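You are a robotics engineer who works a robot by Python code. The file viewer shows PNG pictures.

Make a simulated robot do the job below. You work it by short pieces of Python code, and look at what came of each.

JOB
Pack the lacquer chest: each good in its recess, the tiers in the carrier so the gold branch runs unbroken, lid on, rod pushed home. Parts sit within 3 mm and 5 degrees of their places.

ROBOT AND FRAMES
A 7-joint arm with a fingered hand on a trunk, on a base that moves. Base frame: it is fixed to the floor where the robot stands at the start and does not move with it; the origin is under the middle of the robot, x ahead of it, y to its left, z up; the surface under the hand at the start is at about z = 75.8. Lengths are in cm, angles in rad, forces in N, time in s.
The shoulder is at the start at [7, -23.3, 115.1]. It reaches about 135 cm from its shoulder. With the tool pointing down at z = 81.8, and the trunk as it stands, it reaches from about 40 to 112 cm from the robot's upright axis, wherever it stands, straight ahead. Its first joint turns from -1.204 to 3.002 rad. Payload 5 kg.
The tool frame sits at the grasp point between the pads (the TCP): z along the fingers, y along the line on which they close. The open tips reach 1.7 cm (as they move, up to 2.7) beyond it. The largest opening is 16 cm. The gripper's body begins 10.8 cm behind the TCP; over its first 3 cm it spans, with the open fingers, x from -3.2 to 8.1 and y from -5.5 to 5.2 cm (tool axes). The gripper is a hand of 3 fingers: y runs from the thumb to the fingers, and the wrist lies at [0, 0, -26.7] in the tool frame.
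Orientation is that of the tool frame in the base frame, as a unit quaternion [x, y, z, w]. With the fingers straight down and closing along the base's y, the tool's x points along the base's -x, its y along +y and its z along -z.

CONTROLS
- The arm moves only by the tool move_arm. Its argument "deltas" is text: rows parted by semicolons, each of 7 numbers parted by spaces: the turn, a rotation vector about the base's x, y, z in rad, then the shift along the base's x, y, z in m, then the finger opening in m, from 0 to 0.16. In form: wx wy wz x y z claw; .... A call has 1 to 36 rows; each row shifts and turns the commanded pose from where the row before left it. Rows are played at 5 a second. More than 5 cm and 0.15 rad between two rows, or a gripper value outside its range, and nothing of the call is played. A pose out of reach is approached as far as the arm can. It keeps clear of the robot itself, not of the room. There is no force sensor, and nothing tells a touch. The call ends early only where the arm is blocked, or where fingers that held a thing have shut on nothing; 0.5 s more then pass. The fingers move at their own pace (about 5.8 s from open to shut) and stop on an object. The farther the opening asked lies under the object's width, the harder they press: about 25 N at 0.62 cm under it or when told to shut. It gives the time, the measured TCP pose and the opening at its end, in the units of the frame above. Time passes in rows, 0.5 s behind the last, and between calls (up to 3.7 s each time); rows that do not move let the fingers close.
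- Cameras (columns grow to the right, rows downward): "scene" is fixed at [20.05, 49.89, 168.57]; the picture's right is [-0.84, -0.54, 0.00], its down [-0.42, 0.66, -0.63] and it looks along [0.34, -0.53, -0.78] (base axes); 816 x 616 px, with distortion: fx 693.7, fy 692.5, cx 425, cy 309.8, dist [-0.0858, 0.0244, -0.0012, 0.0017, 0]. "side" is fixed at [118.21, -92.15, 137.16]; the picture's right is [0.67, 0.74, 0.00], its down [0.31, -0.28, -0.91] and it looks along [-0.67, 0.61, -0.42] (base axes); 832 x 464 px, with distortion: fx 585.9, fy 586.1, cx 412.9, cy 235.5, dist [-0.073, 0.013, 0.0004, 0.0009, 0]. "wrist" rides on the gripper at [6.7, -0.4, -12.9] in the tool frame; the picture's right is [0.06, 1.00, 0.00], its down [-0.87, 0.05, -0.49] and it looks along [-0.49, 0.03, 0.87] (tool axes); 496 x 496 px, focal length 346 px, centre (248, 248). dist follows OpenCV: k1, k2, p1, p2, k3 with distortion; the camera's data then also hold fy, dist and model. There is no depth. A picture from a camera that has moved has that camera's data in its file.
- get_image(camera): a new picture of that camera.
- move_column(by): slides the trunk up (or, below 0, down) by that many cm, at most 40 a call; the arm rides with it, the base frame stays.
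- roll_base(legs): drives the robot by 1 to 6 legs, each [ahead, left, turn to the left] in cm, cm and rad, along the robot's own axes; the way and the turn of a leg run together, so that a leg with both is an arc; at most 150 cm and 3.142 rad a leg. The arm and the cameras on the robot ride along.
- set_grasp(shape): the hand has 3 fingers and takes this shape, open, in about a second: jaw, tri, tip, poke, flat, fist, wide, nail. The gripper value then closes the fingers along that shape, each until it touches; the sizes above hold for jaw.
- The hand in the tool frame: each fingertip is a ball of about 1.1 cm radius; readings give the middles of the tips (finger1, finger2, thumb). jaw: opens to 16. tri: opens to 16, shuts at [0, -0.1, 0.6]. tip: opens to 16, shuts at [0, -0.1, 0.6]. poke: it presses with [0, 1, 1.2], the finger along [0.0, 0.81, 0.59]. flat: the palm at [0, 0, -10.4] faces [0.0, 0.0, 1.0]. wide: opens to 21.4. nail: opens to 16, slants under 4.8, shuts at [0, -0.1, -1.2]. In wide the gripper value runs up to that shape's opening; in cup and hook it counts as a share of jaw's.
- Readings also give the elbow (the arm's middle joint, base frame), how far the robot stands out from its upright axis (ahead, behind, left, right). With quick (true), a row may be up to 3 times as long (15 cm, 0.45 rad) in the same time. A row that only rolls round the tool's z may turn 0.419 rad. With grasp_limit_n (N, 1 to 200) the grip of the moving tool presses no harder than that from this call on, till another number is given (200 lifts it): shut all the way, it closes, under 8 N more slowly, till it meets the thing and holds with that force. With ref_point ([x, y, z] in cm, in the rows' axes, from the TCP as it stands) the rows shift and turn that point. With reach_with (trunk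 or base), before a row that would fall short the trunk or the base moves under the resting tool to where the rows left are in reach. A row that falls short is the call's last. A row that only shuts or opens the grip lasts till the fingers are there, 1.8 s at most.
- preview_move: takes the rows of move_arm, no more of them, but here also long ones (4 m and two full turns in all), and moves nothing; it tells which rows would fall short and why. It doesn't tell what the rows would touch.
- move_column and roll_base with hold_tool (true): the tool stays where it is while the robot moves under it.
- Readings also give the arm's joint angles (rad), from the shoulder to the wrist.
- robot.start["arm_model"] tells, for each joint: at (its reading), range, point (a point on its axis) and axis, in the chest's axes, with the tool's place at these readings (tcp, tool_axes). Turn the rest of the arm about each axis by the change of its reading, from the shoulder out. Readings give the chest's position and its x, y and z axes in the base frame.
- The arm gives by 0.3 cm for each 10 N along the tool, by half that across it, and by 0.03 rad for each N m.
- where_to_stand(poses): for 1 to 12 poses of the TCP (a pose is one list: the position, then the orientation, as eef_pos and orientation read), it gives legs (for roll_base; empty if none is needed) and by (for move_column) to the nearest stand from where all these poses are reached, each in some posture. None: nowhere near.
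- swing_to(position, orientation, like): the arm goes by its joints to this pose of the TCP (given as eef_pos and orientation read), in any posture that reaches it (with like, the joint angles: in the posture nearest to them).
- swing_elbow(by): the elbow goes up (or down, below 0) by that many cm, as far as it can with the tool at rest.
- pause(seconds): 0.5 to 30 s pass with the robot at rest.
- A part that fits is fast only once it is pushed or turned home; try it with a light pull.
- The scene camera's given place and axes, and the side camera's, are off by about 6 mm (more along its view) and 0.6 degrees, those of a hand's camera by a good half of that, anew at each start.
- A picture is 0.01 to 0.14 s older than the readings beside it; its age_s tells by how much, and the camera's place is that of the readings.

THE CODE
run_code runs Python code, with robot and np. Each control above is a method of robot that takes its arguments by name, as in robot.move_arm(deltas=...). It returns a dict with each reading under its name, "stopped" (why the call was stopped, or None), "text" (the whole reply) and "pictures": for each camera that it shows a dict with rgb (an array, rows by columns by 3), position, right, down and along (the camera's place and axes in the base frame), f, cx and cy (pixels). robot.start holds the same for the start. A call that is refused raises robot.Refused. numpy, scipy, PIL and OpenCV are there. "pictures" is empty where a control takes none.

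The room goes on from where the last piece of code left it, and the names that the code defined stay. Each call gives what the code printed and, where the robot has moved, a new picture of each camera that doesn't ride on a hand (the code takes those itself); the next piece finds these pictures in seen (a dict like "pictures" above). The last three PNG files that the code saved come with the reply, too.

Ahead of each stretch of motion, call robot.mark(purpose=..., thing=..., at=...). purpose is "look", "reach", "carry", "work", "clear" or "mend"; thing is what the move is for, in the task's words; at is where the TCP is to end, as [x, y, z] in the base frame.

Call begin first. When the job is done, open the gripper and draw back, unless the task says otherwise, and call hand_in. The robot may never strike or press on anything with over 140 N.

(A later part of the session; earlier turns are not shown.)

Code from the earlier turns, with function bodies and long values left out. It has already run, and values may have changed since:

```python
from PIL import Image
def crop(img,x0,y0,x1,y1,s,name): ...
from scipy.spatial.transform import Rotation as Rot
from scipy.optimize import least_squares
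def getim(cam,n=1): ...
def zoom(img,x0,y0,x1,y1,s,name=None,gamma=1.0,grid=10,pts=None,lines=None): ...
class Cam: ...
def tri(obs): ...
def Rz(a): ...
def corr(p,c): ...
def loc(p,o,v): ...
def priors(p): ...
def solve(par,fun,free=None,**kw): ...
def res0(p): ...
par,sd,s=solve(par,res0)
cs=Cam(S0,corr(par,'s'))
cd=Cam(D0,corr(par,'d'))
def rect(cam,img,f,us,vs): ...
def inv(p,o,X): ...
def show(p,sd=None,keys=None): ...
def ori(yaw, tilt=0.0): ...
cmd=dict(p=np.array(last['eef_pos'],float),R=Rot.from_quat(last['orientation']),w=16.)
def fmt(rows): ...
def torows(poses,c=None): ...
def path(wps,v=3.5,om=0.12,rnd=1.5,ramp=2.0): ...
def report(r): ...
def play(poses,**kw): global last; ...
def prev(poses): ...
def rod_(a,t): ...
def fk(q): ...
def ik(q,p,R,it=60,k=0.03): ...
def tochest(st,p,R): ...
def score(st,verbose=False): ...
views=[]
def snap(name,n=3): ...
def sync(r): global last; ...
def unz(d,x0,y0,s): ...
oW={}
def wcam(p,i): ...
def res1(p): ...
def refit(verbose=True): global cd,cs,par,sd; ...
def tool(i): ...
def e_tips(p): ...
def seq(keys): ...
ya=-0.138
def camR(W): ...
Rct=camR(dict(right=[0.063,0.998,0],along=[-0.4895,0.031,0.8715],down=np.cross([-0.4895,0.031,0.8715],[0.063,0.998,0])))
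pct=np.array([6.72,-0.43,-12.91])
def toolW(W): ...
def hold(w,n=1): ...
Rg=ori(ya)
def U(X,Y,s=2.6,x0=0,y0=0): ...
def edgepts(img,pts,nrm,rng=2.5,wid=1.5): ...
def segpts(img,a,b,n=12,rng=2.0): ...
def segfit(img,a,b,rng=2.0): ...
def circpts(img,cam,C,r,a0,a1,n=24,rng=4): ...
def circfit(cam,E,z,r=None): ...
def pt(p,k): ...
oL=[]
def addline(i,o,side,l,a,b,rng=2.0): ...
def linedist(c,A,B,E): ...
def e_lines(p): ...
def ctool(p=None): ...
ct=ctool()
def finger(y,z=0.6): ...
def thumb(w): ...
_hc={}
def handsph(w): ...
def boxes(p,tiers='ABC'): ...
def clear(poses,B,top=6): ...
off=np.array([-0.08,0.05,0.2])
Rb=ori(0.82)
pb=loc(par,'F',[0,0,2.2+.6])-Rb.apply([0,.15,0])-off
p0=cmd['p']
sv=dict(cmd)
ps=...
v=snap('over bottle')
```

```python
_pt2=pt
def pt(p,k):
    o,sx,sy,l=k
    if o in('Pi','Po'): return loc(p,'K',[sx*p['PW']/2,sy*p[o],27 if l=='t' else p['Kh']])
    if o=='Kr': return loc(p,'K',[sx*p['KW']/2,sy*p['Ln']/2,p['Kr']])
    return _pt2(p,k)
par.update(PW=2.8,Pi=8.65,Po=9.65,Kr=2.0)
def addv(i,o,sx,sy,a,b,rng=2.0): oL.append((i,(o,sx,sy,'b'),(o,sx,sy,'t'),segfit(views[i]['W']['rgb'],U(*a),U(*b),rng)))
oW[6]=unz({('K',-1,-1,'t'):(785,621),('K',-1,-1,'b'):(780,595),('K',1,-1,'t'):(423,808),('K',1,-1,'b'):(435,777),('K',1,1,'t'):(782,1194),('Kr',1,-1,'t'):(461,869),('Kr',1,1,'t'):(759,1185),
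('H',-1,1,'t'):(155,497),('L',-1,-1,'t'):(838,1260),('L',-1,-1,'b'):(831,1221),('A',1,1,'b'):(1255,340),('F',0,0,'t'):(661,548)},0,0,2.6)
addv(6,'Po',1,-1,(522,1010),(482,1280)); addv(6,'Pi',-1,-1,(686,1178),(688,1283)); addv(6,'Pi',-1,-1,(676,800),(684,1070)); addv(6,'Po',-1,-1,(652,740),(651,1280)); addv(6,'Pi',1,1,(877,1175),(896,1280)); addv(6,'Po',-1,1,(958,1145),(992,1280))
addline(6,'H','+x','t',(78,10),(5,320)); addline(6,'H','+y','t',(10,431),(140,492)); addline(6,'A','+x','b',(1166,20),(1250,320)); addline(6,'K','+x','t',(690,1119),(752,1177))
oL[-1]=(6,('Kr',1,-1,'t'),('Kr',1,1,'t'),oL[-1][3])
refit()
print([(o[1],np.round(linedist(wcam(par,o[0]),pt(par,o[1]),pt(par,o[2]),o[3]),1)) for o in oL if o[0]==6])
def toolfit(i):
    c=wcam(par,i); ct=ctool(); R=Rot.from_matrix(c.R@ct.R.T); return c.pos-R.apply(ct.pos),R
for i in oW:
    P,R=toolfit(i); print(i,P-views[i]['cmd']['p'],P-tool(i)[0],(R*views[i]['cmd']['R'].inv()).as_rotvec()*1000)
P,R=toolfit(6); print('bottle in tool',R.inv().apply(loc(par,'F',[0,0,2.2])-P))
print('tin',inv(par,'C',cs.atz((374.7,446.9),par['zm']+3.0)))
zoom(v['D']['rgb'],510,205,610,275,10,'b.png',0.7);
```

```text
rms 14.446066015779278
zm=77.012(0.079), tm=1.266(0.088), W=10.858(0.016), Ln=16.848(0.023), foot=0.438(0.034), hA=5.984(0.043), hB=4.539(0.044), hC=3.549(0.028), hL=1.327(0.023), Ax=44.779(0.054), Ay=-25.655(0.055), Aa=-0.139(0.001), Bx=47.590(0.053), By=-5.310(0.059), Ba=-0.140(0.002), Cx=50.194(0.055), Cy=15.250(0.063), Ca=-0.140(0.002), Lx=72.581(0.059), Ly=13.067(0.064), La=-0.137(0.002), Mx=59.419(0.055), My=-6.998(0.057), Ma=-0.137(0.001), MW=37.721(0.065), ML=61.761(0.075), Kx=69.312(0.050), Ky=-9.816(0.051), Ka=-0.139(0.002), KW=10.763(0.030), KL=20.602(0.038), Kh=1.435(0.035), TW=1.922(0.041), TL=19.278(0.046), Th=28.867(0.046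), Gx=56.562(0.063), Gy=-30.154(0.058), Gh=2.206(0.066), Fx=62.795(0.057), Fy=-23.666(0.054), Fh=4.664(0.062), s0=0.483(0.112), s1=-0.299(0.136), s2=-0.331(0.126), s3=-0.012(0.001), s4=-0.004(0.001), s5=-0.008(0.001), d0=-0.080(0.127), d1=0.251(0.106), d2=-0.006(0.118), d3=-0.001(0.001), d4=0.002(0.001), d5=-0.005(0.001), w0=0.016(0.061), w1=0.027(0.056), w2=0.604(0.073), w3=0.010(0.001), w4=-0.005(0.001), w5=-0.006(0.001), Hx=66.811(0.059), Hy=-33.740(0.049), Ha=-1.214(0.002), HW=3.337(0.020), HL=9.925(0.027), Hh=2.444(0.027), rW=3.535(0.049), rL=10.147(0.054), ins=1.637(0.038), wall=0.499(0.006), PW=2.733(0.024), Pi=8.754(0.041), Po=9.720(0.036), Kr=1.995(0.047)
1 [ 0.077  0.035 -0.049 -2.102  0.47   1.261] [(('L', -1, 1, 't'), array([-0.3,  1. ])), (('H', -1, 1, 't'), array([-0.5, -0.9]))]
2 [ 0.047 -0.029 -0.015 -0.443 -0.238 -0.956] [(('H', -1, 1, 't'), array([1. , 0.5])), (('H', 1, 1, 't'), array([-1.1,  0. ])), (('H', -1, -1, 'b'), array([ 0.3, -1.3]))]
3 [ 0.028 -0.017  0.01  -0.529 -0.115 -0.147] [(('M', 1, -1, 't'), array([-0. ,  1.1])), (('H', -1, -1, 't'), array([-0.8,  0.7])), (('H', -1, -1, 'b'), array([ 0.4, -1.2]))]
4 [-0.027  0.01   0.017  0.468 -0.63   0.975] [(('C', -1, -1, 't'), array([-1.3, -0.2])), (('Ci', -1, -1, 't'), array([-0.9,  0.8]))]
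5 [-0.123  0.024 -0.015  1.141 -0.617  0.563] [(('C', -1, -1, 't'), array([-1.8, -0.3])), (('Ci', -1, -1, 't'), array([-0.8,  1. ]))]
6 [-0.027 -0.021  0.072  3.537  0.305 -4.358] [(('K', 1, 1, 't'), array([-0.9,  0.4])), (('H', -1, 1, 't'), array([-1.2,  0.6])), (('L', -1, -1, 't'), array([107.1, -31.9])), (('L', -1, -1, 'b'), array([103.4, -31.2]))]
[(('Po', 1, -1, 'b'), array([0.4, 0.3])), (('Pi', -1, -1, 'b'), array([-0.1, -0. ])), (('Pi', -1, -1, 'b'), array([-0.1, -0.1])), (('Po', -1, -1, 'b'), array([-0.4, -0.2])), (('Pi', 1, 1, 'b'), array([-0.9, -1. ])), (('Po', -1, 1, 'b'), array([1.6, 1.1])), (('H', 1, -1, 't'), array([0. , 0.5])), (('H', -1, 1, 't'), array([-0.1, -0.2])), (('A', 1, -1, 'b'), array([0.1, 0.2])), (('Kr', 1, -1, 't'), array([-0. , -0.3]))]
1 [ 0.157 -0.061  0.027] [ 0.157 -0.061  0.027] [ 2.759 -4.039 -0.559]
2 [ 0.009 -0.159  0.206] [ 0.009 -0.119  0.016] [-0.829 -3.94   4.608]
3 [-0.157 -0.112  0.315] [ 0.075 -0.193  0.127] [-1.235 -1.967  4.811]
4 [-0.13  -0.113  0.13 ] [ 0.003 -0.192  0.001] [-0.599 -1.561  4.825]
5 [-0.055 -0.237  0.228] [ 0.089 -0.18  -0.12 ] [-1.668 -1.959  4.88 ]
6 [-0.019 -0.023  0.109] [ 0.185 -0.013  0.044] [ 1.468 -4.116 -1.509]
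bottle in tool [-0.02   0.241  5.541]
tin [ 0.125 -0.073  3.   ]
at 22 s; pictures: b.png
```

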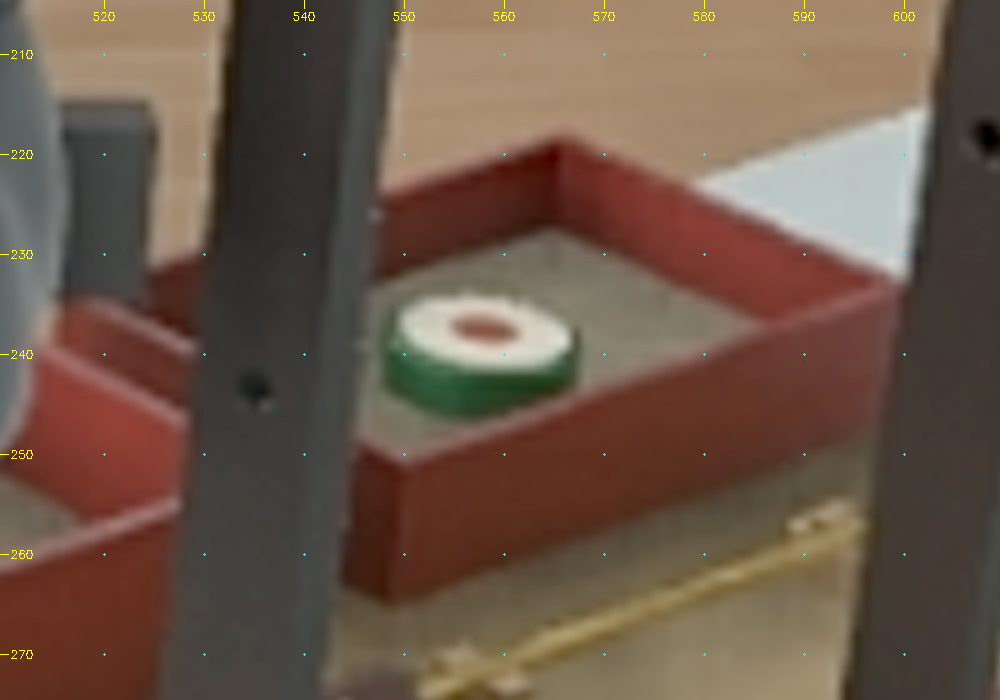

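```python
for l in 'tb': oW[6][('L',1,-1,l)]=oW[6].pop(('L',-1,-1,l))
def handeye():
    global pct,Rct
    A=[];B=[]
    for i,v_ in enumerate(views):
        P,R=tool(i); A.append(R.inv().apply(v_['W']['position']-P)); B.append((R.inv()*Rot.from_matrix(camR(v_['W']))).as_quat())
    pct=np.mean(A,0); Rct=Rot.from_quat(B).mean().as_matrix(); print(pct,np.std(A,0))
handeye(); refit()
P,R=toolfit(6); d=loc(par,'F',[0,0,2.2])-(P+R.apply([0,.15,.62])); print('move',d)
assert np.linalg.norm(d[:2])<0.3 and -5.3<d[2]<-4.6
pb=cmd['p']+d
play(path([(pb,Rb,4.3,1.6)])+[(pb,Rb,1.6)]*2,grasp_limit_n=10)
v=snap('bottle gripped'); print(toolW(v['W'])[0])
zoom(v['W']['rgb'],0,0,496,496,2.6,'a.png',0.75,50);
```

```text
[  6.683  -0.558 -12.927] [0.077 0.068 0.092]
rms 0.9861577547639888
zm=77.066(0.078), tm=1.292(0.087), W=10.866(0.016), Ln=16.848(0.022), foot=0.432(0.032), hA=5.988(0.042), hB=4.531(0.044), hC=3.527(0.027), hL=1.333(0.023), Ax=44.767(0.053), Ay=-25.630(0.054), Aa=-0.140(0.001), Bx=47.571(0.051), By=-5.307(0.057), Ba=-0.140(0.002), Cx=50.171(0.054), Cy=15.270(0.062), Ca=-0.141(0.002), Lx=72.505(0.056), Ly=13.058(0.063), La=-0.141(0.002), Mx=59.394(0.053), My=-6.999(0.056), Ma=-0.138(0.001), MW=37.723(0.064), ML=61.775(0.074), Kx=69.340(0.049), Ky=-9.851(0.050), Ka=-0.140(0.002), KW=10.787(0.029), KL=20.590(0.037), Kh=1.445(0.033), TW=1.917(0.040), TL=19.313(0.045), Th=28.814(0.045), Gx=56.543(0.062), Gy=-30.154(0.057), Gh=2.201(0.065), Fx=62.788(0.056), Fy=-23.677(0.053), Fh=4.662(0.062), s0=0.468(0.111), s1=-0.205(0.134), s2=-0.368(0.123), s3=-0.011(0.001), s4=-0.004(0.001), s5=-0.008(0.001), d0=-0.111(0.125), d1=0.321(0.103), d2=0.051(0.115), d3=0.000(0.001), d4=0.002(0.001), d5=-0.005(0.001), w0=0.017(0.059), w1=0.017(0.055), w2=0.560(0.072), w3=0.009(0.001), w4=-0.005(0.001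), w5=-0.004(0.001), Hx=66.781(0.058), Hy=-33.756(0.048), Ha=-1.216(0.002), HW=3.333(0.020), HL=9.918(0.026), Hh=2.434(0.027), rW=3.535(0.049), rL=10.152(0.053), ins=1.608(0.036), wall=0.498(0.006), PW=2.741(0.023), Pi=8.766(0.040), Po=9.729(0.034), Kr=2.059(0.043)
1 [ 0.045  0.044 -0.064 -1.671  1.11   0.546] [(('F', 0, 0, 't'), array([-0.7,  0.8])), (('H', -1, 1, 't'), array([-0.6, -0.9]))]
2 [ 0.045 -0.027 -0.009 -0.519 -0.288 -0.803] [(('H', -1, 1, 't'), array([0.9, 0.4])), (('H', 1, 1, 't'), array([-1.2, -0.1])), (('H', -1, -1, 'b'), array([ 0.3, -1.2]))]
3 [ 0.026 -0.01   0.015 -0.525 -0.146 -0.164] [(('M', 1, -1, 't'), array([0.1, 1.2])), (('H', -1, -1, 't'), array([-0.7,  0.7])), (('H', -1, -1, 'b'), array([ 0.4, -1.1]))]
4 [-0.018  0.002  0.022  0.586 -0.26   1.016] [(('C', -1, -1, 't'), array([-1.3, -0.1])), (('Ci', -1, -1, 't'), array([-0.9,  0.8])), (('L', -1, 1, 'b'), array([ 0.9, -0.5]))]
5 [-0.113  0.019 -0.009  1.463 -0.201  0.417] [(('C', -1, -1, 't'), array([-1.8, -0.3])), (('Ci', -1, -1, 't'), array([-0.7,  0.9]))]
6 [-0.014 -0.024  0.05   2.09  -1.032 -2.053] [(('H', -1, 1, 't'), array([-1. ,  0.8]))]
move [ 0.088  0.021 -4.867]
t 24.6 stopped None pos [ 62.9  -23.85  79.85] err [-0.142 -0.042  0.072] rot err [ 0.002 -0.004 -0.001] w 2.39 
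 tips [[1.53, 1.97, 0.54], [-1.51, 2.09, 0.59], [0.03, -2.31, 0.4]] q [-0.321, 2.012, -0.279, 1.503, -0.955, 0.449, -0.113] elbow [23.55, -32.03, 135.61] base [-33.62, 18.75, 0.606]
[ 62.747 -23.836  79.804]
at 25 s; pictures: scene, side, a.png
```

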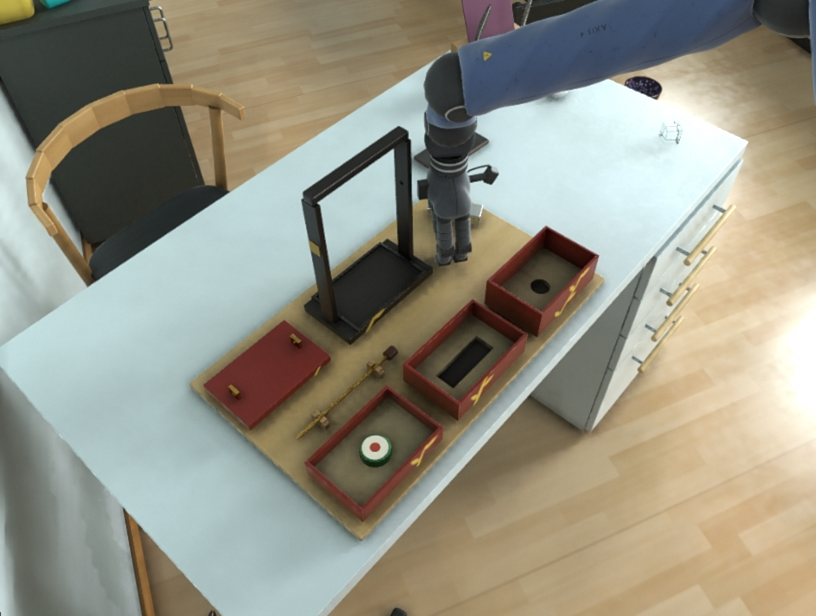

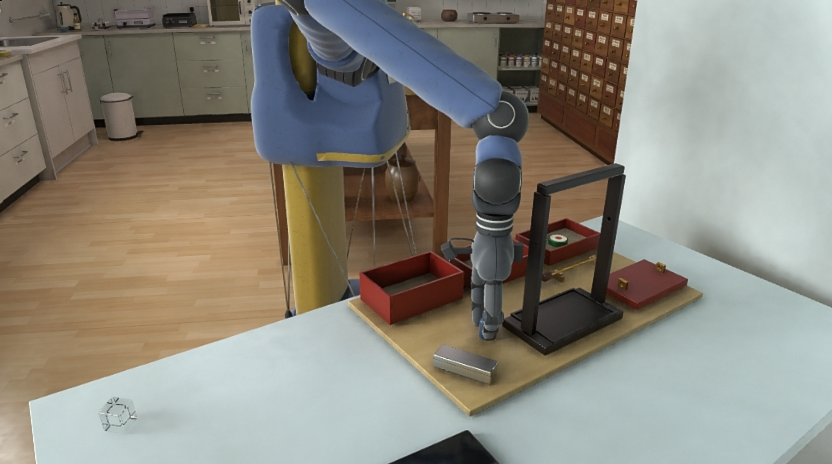

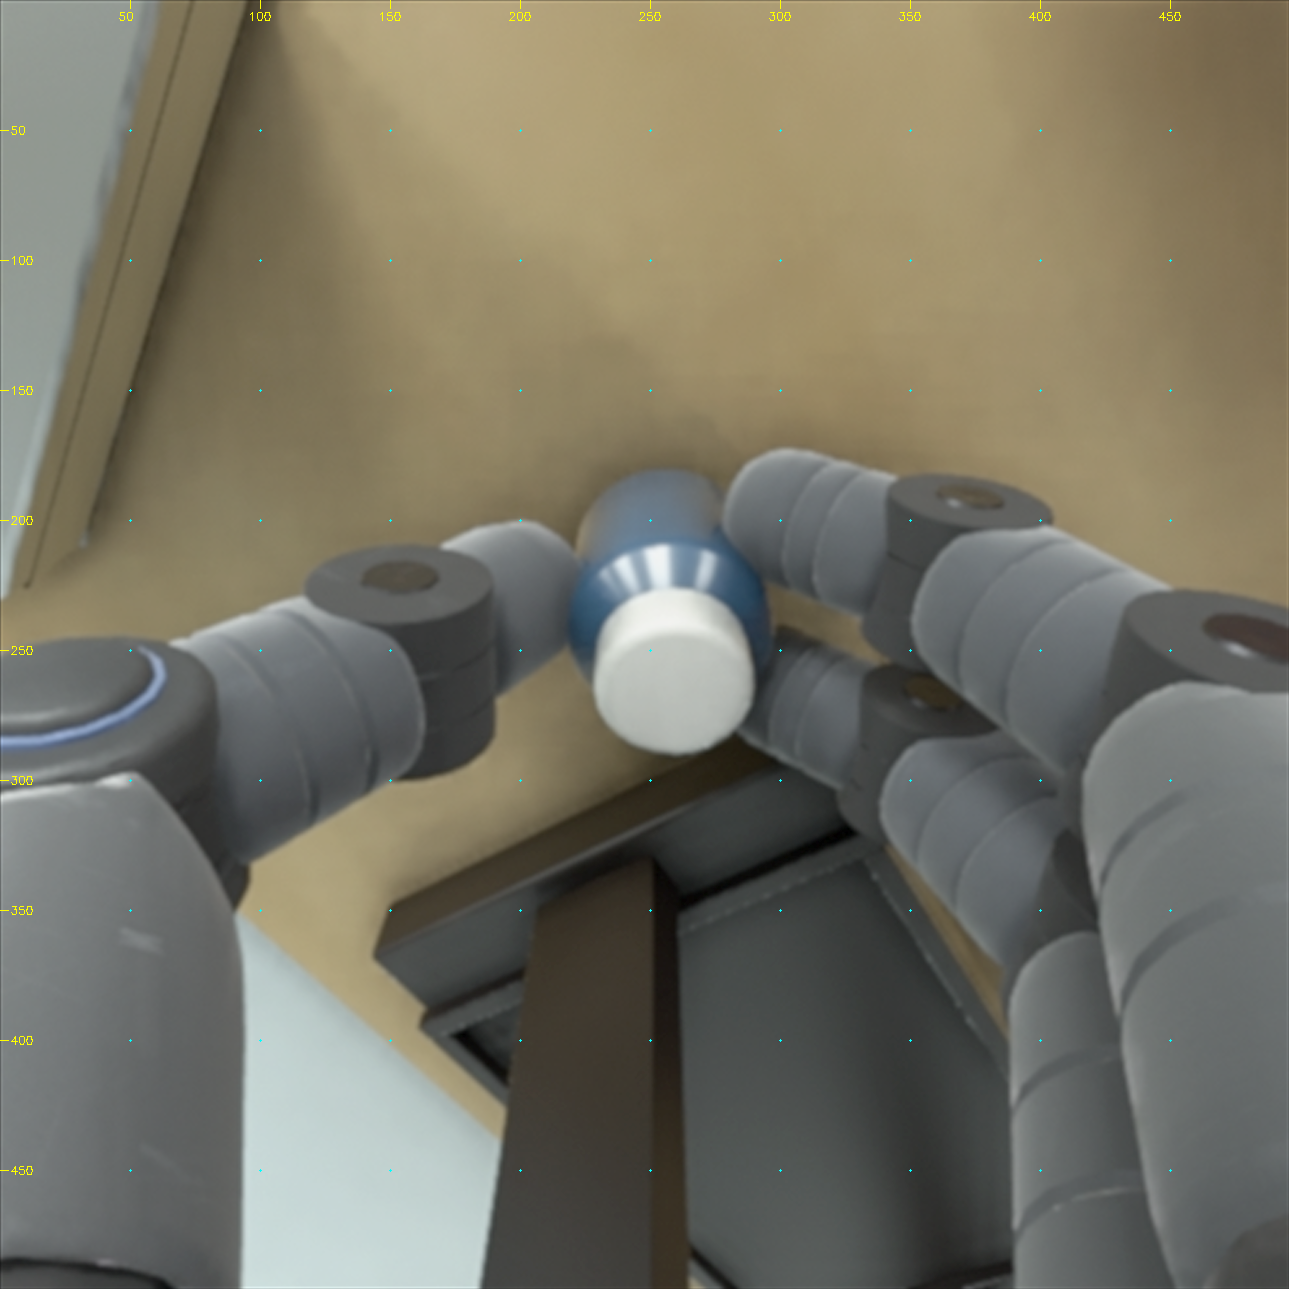

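```python
off=np.array([-0.12,0.0,0.15])
pA=loc(par,'A',[0,0,1.6+1.3+2.78])-Rg.apply([0,0.2,0])-off
p0=cmd['p']
ps=path([(p0+[-0.7,-0.7,5],Rb,1.6,2),(p0+[-6,-1.5,9.5],ori(.5),1.6),(pA+[1.5,0,7],ori(ya+.08),1.6),(pA+[0,0,3.5],Rg,1.6,2),(pA,Rg,1.6,1.3)],v=3.2)
clear(ps,boxes(par)); print([np.round(inv(par,'A',p[0])[[0,2]],1).tolist() for p in ps])
robot.mark(purpose='carry',thing='blue bottle (good)',at=list(map(float,pA-[0,0,2.1])))
play(ps)
v=snap('bottle over A'); print(toolW(v['W'])[0])
zoom(v['W']['rgb'],0,0,496,496,2.6,'a.png',0.65,50);
```

```text
18 rows [('Kbase', (1.17, 0, [-1.5, 2.4, 0.1])), ('mat', (1.22, 0, [0.0, -2.0, 0.5])), ('post-1', (1.63, 0, [0.0, 0.0, -23.5])), ('bar', (1.88, 0, [0.0, 0.0, -25.0])), ('Ax1', (2.24, 16, [-1.5, 3.5, -0.9])), ('Ax-1', (2.47, 17, [1.5, 3.5, -0.9]))]
[[17.8, 2.9], [17.7, 3.8], [17.5, 5.5], [17.0, 7.3], [15.6, 9.1], [13.8, 10.7], [11.9, 11.8], [9.7, 12.3], [7.6, 12.3], [5.4, 12.4], [3.2, 12.4], [1.6, 11.7], [0.7, 10.3], [0.2, 8.7], [0.1, 7.4], [0.1, 6.2], [0.1, 5.6], [0.1, 5.5]]
t 28.6 stopped None pos [ 44.92 -25.71  82.81] err [0.06  0.118 0.214] rot err [-0.    -0.004 -0.002] w 2.31 
 tips [[1.42, 1.86, 0.63], [-1.46, 2.32, 0.61], [0.09, -2.25, 0.38]] q [0.394, 2.058, -0.827, 1.934, -1.056, 0.276, 0.899] elbow [9.06, -41.72, 138.29] base [-33.62, 18.75, 0.606]
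[ 44.79  -25.68   82.846]
at 29 s; pictures: scene, side, a.png
```

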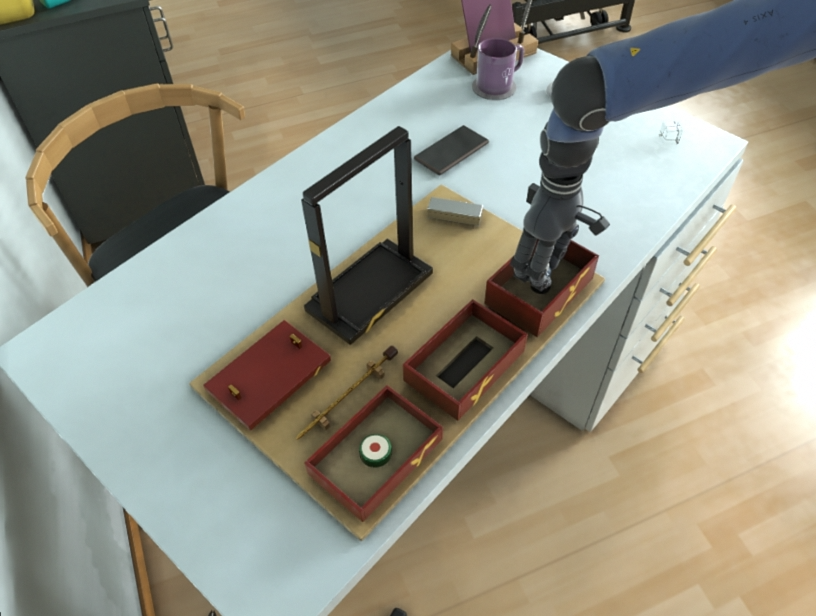

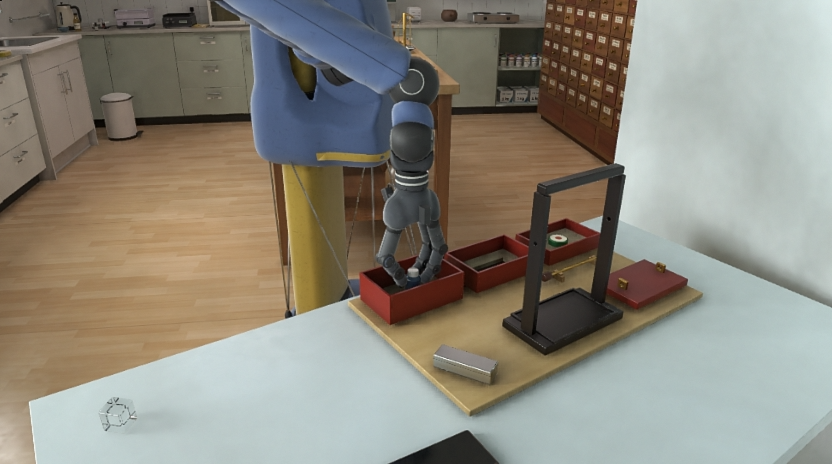

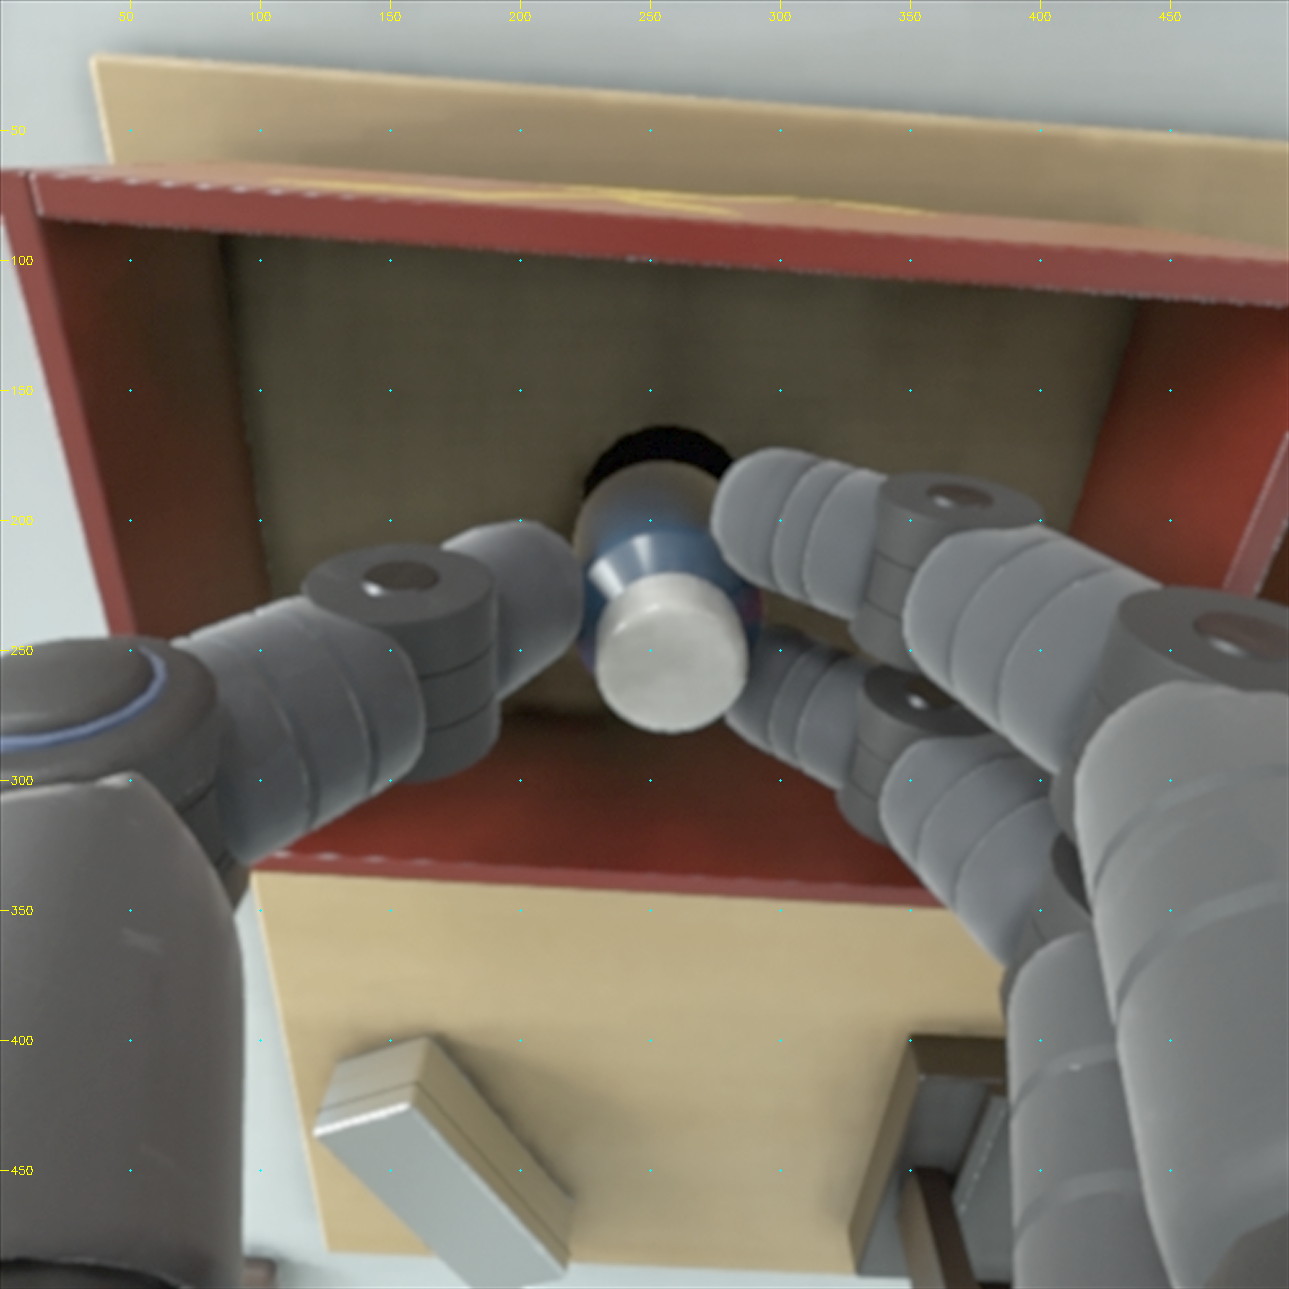

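```python
oW[7]=unz({('K',1,-1,'t'):(372,957),('K',1,-1,'b'):(391,905),('Kr',1,-1,'t'):(418,1026),('H',-1,1,'t'):(8,600)},0,0,2.6)
addv(7,'Po',1,-1,(498,1155),(481,1280)); addv(7,'Pi',-1,-1,(679,950),(689,1235)); addv(7,'Po',-1,-1,(653,880),(652,1280)); addline(7,'K','+x','t',(381,965),(421,1003)); addline(7,'Kr','+x','t',(430,1038),(497,1100))
oW[8]=unz({('M',-1,-1,'t'):(90,53),('Ai',-1,-1,'t'):(43,217),('H',1,-1,'t'):(313,1132),('H',-1,-1,'t'):(410,1103),('H',-1,1,'t'):(570,1275),('H',-1,-1,'b'):(427,1036),('K',-1,-1,'t'):(918,1074),('K',-1,-1,'b'):(910,1034),('K',1,-1,'t'):(856,1275),('M',1,-1,'t'):(327,1252)},0,0,2.6)
addline(8,'A','+x','t',(270,872),(935,908)); addline(8,'A','-y','t',(6,230),(108,625)); addline(8,'A','+y','t',(1286,522),(1260,587)); addline(8,'Ai','+y','b',(1138,315),(1073,520)); addline(8,'Ai','-x','t',(260,232),(1120,295))
refit()
print([(o[1],np.round(linedist(wcam(par,o[0]),pt(par,o[1]),pt(par,o[2]),o[3]),1)) for o in oL if o[0]>=7])
for i in (7,8):
    P,R=toolfit(i); print(i,P,P-views[i]['cmd']['p'],P-tool(i)[0])
ims=[zoom(views[i]['W']['rgb'],205,140,310,300,5,None,0.6) for i in (6,7,8)]
Image.fromarray(np.hstack(ims)).save('a.png')
```

```text
rms 1.0503836719902815
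zm=77.049(0.077), tm=1.314(0.086), W=10.878(0.015), Ln=16.866(0.021), foot=0.415(0.029), hA=6.004(0.032), hB=4.532(0.043), hC=3.527(0.026), hL=1.330(0.023), Ax=44.738(0.050), Ay=-25.598(0.051), Aa=-0.141(0.001), Bx=47.579(0.047), By=-5.299(0.055), Ba=-0.141(0.002), Cx=50.204(0.050), Cy=15.276(0.058), Ca=-0.142(0.002), Lx=72.543(0.052), Ly=13.042(0.058), La=-0.142(0.002), Mx=59.382(0.048), My=-6.984(0.050), Ma=-0.139(0.001), MW=37.722(0.056), ML=61.736(0.065), Kx=69.350(0.045), Ky=-9.873(0.046), Ka=-0.141(0.001), KW=10.794(0.027), KL=20.577(0.034), Kh=1.470(0.025), TW=1.915(0.040), TL=19.311(0.044), Th=28.813(0.042), Gx=56.519(0.060), Gy=-30.142(0.055), Gh=2.195(0.065), Fx=62.777(0.053), Fy=-23.678(0.051), Fh=4.663(0.061), s0=0.424(0.110), s1=-0.208(0.132), s2=-0.373(0.118), s3=-0.011(0.001), s4=-0.004(0.001), s5=-0.007(0.001), d0=-0.199(0.125), d1=0.301(0.103), d2=0.086(0.113), d3=-0.000(0.001), d4=0.003(0.001), d5=-0.004(0.001), w0=0.008(0.057), w1=0.045(0.054), w2=0.585(0.070), w3=0.010(0.001), w4=-0.006(0.001), w5=-0.004(0.001), Hx=66.754(0.055), Hy=-33.758(0.045), Ha=-1.216(0.002), HW=3.332(0.017), HL=9.900(0.024), Hh=2.421(0.023), rW=3.538(0.049), rL=10.156(0.053), ins=1.581(0.032), wall=0.496(0.005), PW=2.758(0.017), Pi=8.753(0.032), Po=9.714(0.028), Kr=2.051(0.029)
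1 [ 0.039  0.026 -0.062 -2.33   1.631  1.224] [(('B', -1, 1, 't'), array([ 1. , -0.3])), (('F', 0, 0, 't'), array([-0.7,  0.8])), (('H', -1, 1, 't'), array([-0.4, -1. ]))]
2 [ 0.075 -0.065 -0.036 -0.668 -0.051 -0.363] [(('H', 1, 1, 't'), array([-1.2, -0.2])), (('H', -1, -1, 'b'), array([ 0.2, -1.1]))]
3 [ 0.06  -0.06  -0.011 -0.726 -0.287 -0.057] [(('M', 1, -1, 't'), array([0.2, 1.2])), (('H', -1, -1, 't'), array([-0.9,  0.8]))]
4 [ 0.004 -0.005  0.025  0.098  0.101  1.434] [(('C', -1, -1, 't'), array([-1.1, -0.1])), (('Ci', -1, -1, 't'), array([-0.9,  0.7])), (('L', -1, 1, 'b'), array([ 1. , -0.5]))]
5 [-0.086  0.011 -0.003  0.982 -0.068  0.784] [(('C', -1, -1, 't'), array([-1.7, -0.3])), (('Ci', -1, -1, 't'), array([-0.8,  0.8]))]
6 [ 0.01  -0.061  0.041  1.408 -0.738 -0.587] []
7 [-0.03   0.048  0.008  0.935 -0.619 -3.019] [(('H', -1, 1, 't'), array([-0.6,  0.9]))]
8 [-0.092  0.17   0.044  1.249 -0.734 -0.768] [(('H', -1, -1, 'b'), array([ 0.7, -2.8])), (('K', -1, -1, 't'), array([1.8, 0.3])), (('K', -1, -1, 'b'), array([ 0. , -1.2]))]
[(('Po', 1, -1, 'b'), array([0.2, 0.1])), (('Pi', -1, -1, 'b'), array([ 0.1, -0.3])), (('Po', -1, -1, 'b'), array([-0.4,  0.1])), (('K', 1, -1, 't'), array([0.3, 0.3])), (('Kr', 1, -1, 't'), array([0.3, 0.1])), (('A', 1, -1, 't'), array([-0.2, -0.4])), (('A', -1, -1, 't'), array([-0.1, -0.2])), (('A', -1, 1, 't'), array([-0.2, -0.4])), (('Ai', -1, 1, 'b'), array([0.6, 0. ])), (('Ai', -1, -1, 't'), array([ 0. , -0.2]))]
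7 [ 62.799 -23.835  79.815] [-0.243 -0.026  0.037] [-0.101  0.015 -0.035]
8 [ 44.935 -25.794  82.884] [0.075 0.035 0.288] [ 0.015 -0.084  0.074]
at 29 s; pictures: a.png
```

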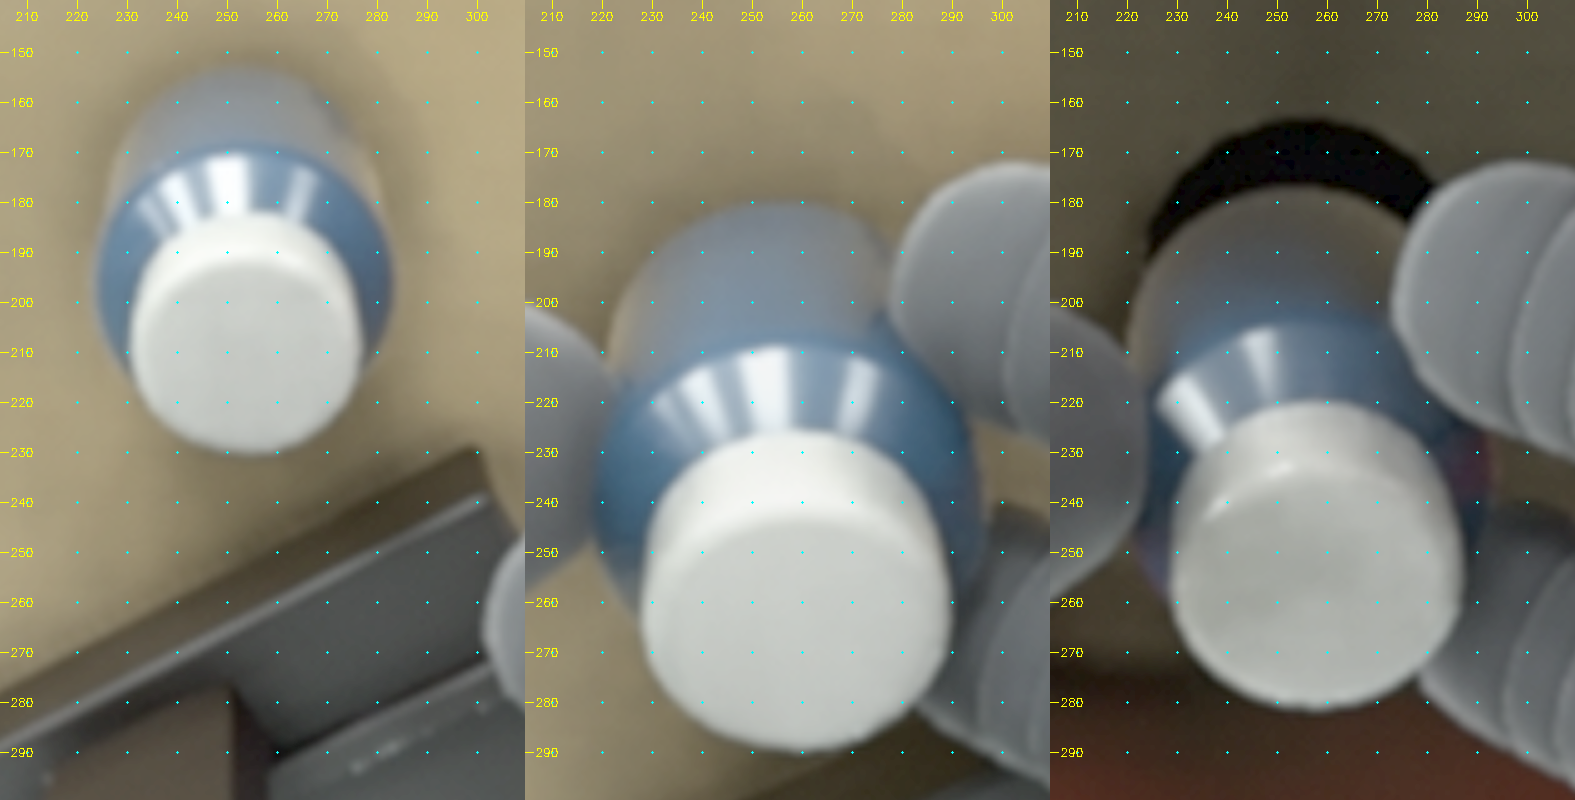

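```python
c7=wcam(par,7); c=wcam(par,8); img=views[8]['W']['rgb']
T7=c7.atz((259,263),par['zm']+4.55); E=circpts(views[7]['W']['rgb'],c7,T7,1.1,.82-1.6,.82+1.6,24,3); f7=circfit(c7,E,T7[2]); print('cap7',f7)
Eb=circpts(views[7]['W']['rgb'],c7,loc(par,'F',[0,0,.05]),1.5,.82+np.pi-1,.82+np.pi+1,20,3); print('foot7',circfit(c7,Eb,par['zm']+.05),circfit(c7,Eb,par['zm']+.05,1.52))
T8=c.atz((258,256),84.1); E1=circpts(img,c,T8,1.1,ya-1.6,ya+1.6,24,3); f8=circfit(c,E1,84.1)
zc=c.pos[2]-(c.pos[2]-84.1)*f7[0][2]/f8[0][2]; print('cap8',zc,circfit(c,E1,zc))
zb=zc-4.5; print('foot above insert',zb-par['zm']-par['ins'])
Fb=c.atz((254,208),zb); E2=circpts(img,c,Fb,1.5,ya+np.pi-.75,ya+np.pi+.95,20,3); print('foot',circfit(c,E2,zb),circfit(c,E2,zb,1.52))
C=pt(par,('rA',0,0,'t')); E3=circpts(img,c,C,1.67,ya+np.pi-.85,ya+np.pi+1.3,20,4); print('recess',C,circfit(c,E3,C[2]))
zoom(img,190,140,320,300,7,'a.png',0.7,pts=np.vstack([E1,E2,E3]));
```

```text
cap7 (array([ 62.75 , -23.567,   1.106]), 0.008)
foot7 (array([ 62.696, -23.897,   1.389]), 0.03) (array([ 62.767, -23.77 ,   2.   ]), 0.045)
cap8 83.86510024578321 (array([ 45.296, -25.64 ,   1.106]), 0.006)
foot above insert 0.7356181488767037
foot (array([ 45.142, -25.771,   1.602]), 0.045) (array([ 45.052, -25.77 ,   2.   ]), 0.041)
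recess [ 44.738 -25.598  78.629] (array([ 44.712, -25.632,   1.625]), 0.009)
at 29 s; pictures: a.png
```

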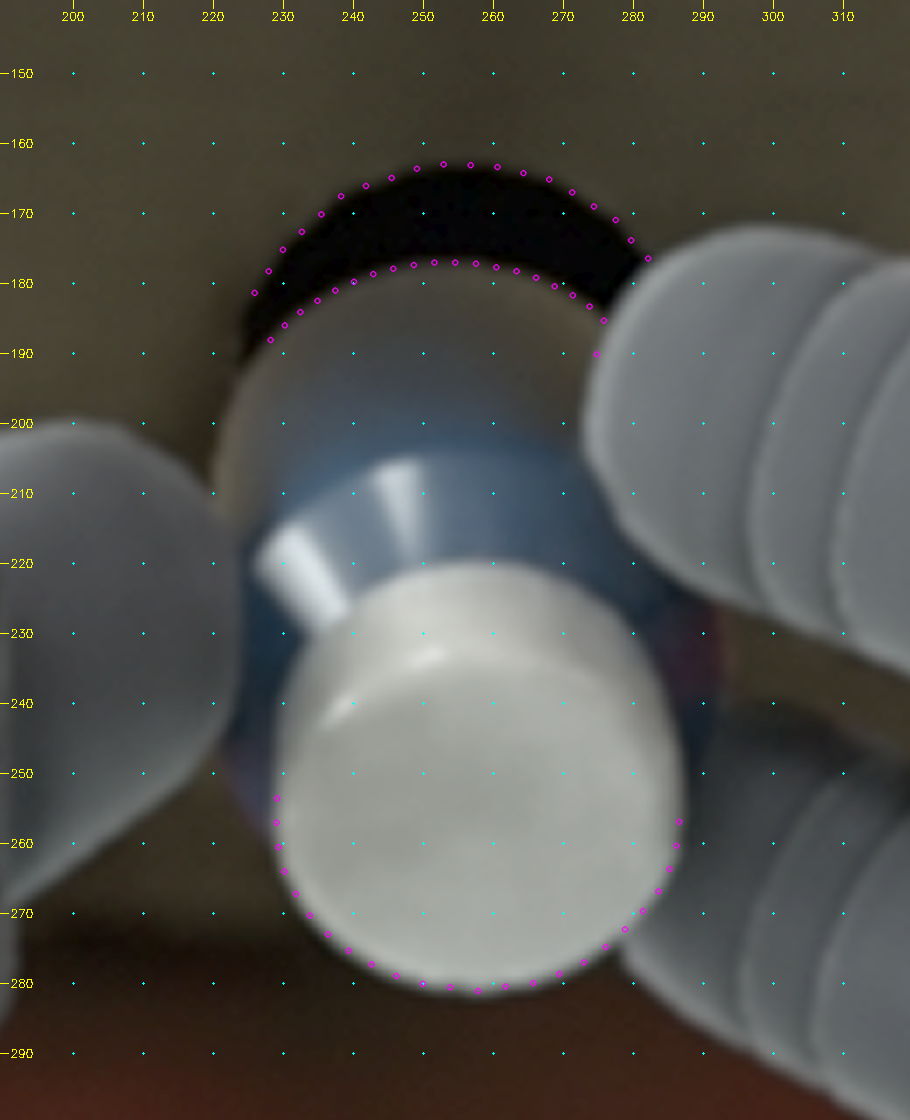

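```python
p0=cmd['p']
play(path([(p0+[-0.33,0.17,-0.3],Rg,1.6,0.3),(p0+[-0.33,0.17,-1.25],Rg,1.6,0.3)],rnd=1.0))
v=snap('bottle in A'); print(toolW(v['W'])[0])
zoom(v['W']['rgb'],0,0,496,496,2.6,'a.png',0.65,50);
```

```text
t 30.1 stopped None pos [ 44.5 -25.6  81.6] err [-0.03   0.058  0.254] rot err [-0.    -0.002 -0.002] w 2.37 
 tips [[1.52, 1.91, 0.51], [-1.54, 2.2, 0.65], [0.09, -2.25, 0.38]] q [0.396, 2.051, -0.848, 1.943, -1.038, 0.258, 0.906] elbow [9.4, -41.89, 137.7] base [-33.62, 18.75, 0.606]
[ 44.514 -25.651  81.479]
at 30 s; pictures: scene, side, a.png
```

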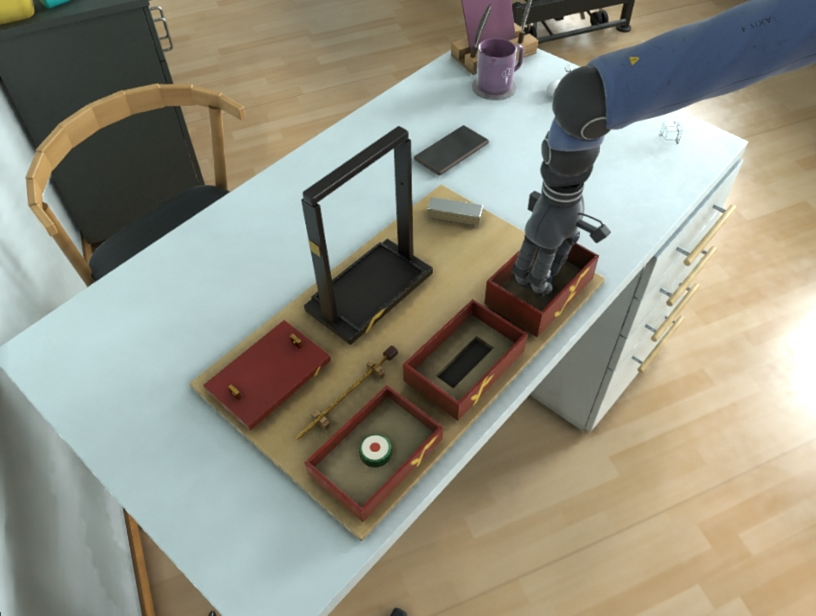

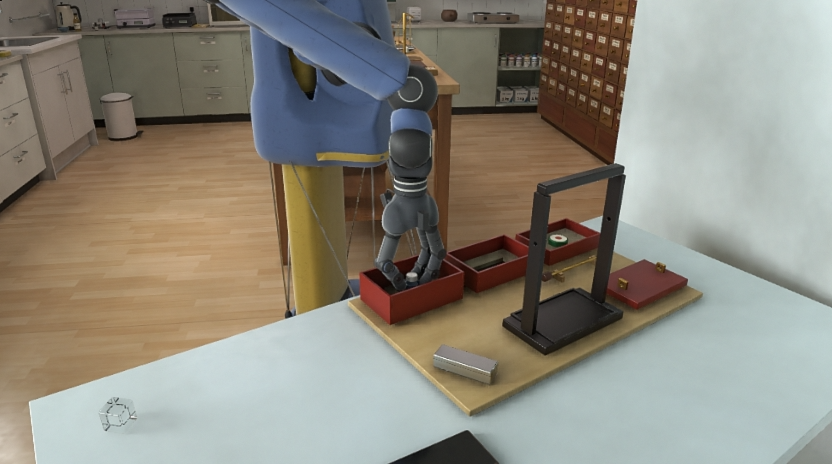

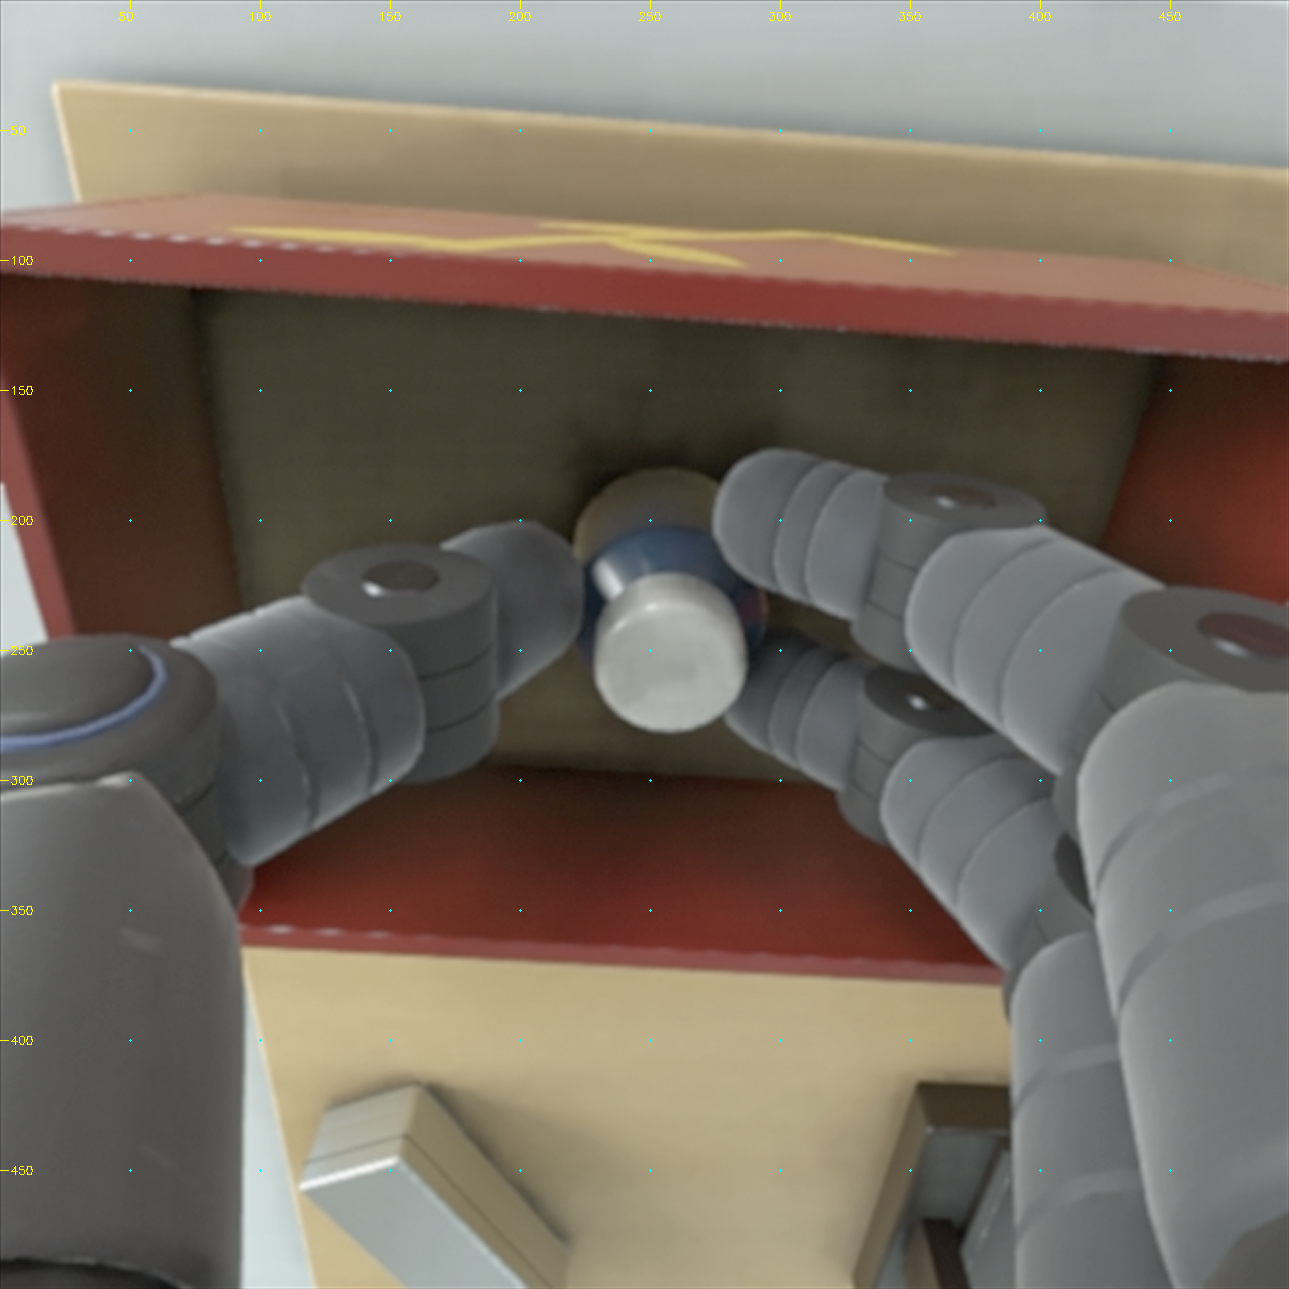

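```python
p0=cmd['p']+[0.05,0,-0.2]
robot.mark(purpose='clear',thing='blue bottle (good)',at=list(map(float,p0)))
play([(p0,Rg,1.6),(p0,Rg,4.0)])
Rh=ori(par['Ha']); ph=loc(par,'H',[0,0,2.5])-Rh.apply([0,-0.03,0])-off
ps=path([(p0+[0,0,5.5],Rg,5.0,2.0),(p0+[5,-1.5,8.5],ori(-.35),6.8),(ph+[-2,0.7,7.5],ori(-1.12),10.6),(ph+[0,0,3.2],Rh,10.9,2)],v=3.2)
clear(ps,boxes(par))
robot.mark(purpose='reach',thing='silver bar (good)',at=list(map(float,ph)))
play(ps)
v=snap('over bar'); print(toolW(v['W'])[0])
zoom(v['W']['rgb'],0,0,496,496,2.6,'a.png',0.65,50);
zoom(v['S']['rgb'],410,130,610,340,6,'b.png',0.6);
zoom(v['D']['rgb'],400,250,540,400,8,'c.png',0.6);
```

```text
t 31.5 stopped None pos [ 44.4  -25.74  81.42] err [-0.18  -0.082  0.274] rot err [-0.    -0.004 -0.002] w 4.09 
 tips [[1.47, 3.06, 0.63], [-1.43, 3.1, 0.52], [-0.04, -3.24, 0.51]] q [0.396, 2.049, -0.853, 1.941, -1.037, 0.257, 0.904] elbow [9.2, -41.85, 137.58] base [-33.62, 18.75, 0.606]
18 rows [('Ay-1', (1.59, 0, [0.0, -5.4, -3.9])), ('Ay1', (1.62, 0, [-1.5, 5.4, -3.0])), ('Ax-1', (2.16, 0, [1.5, 5.2, -2.4])), ('Ax1', (2.49, 0, [-1.5, 5.2, -2.4])), ('mat', (2.61, 0, [1.5, 3.0, 0.6])), ('post-1', (5.4, 11, [1.5, 7.1, -5.9]))]
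t 35.7 stopped None pos [ 67.08 -33.76  82.79] err [ 0.178 -0.013  0.191] rot err [-0.004  0.001 -0.002] w 10.61 
 tips [[1.55, 6.41, 0.71], [-1.5, 6.36, 0.67], [-0.01, -6.53, 0.48]] q [-0.372, 1.899, -0.105, 1.192, -1.215, 0.452, 1.581] elbow [24.07, -34.07, 130.29] base [-33.62, 18.75, 0.606]
[ 67.184 -33.759  82.862]
at 36 s; pictures: scene, side, a.png, b.png, c.png
```

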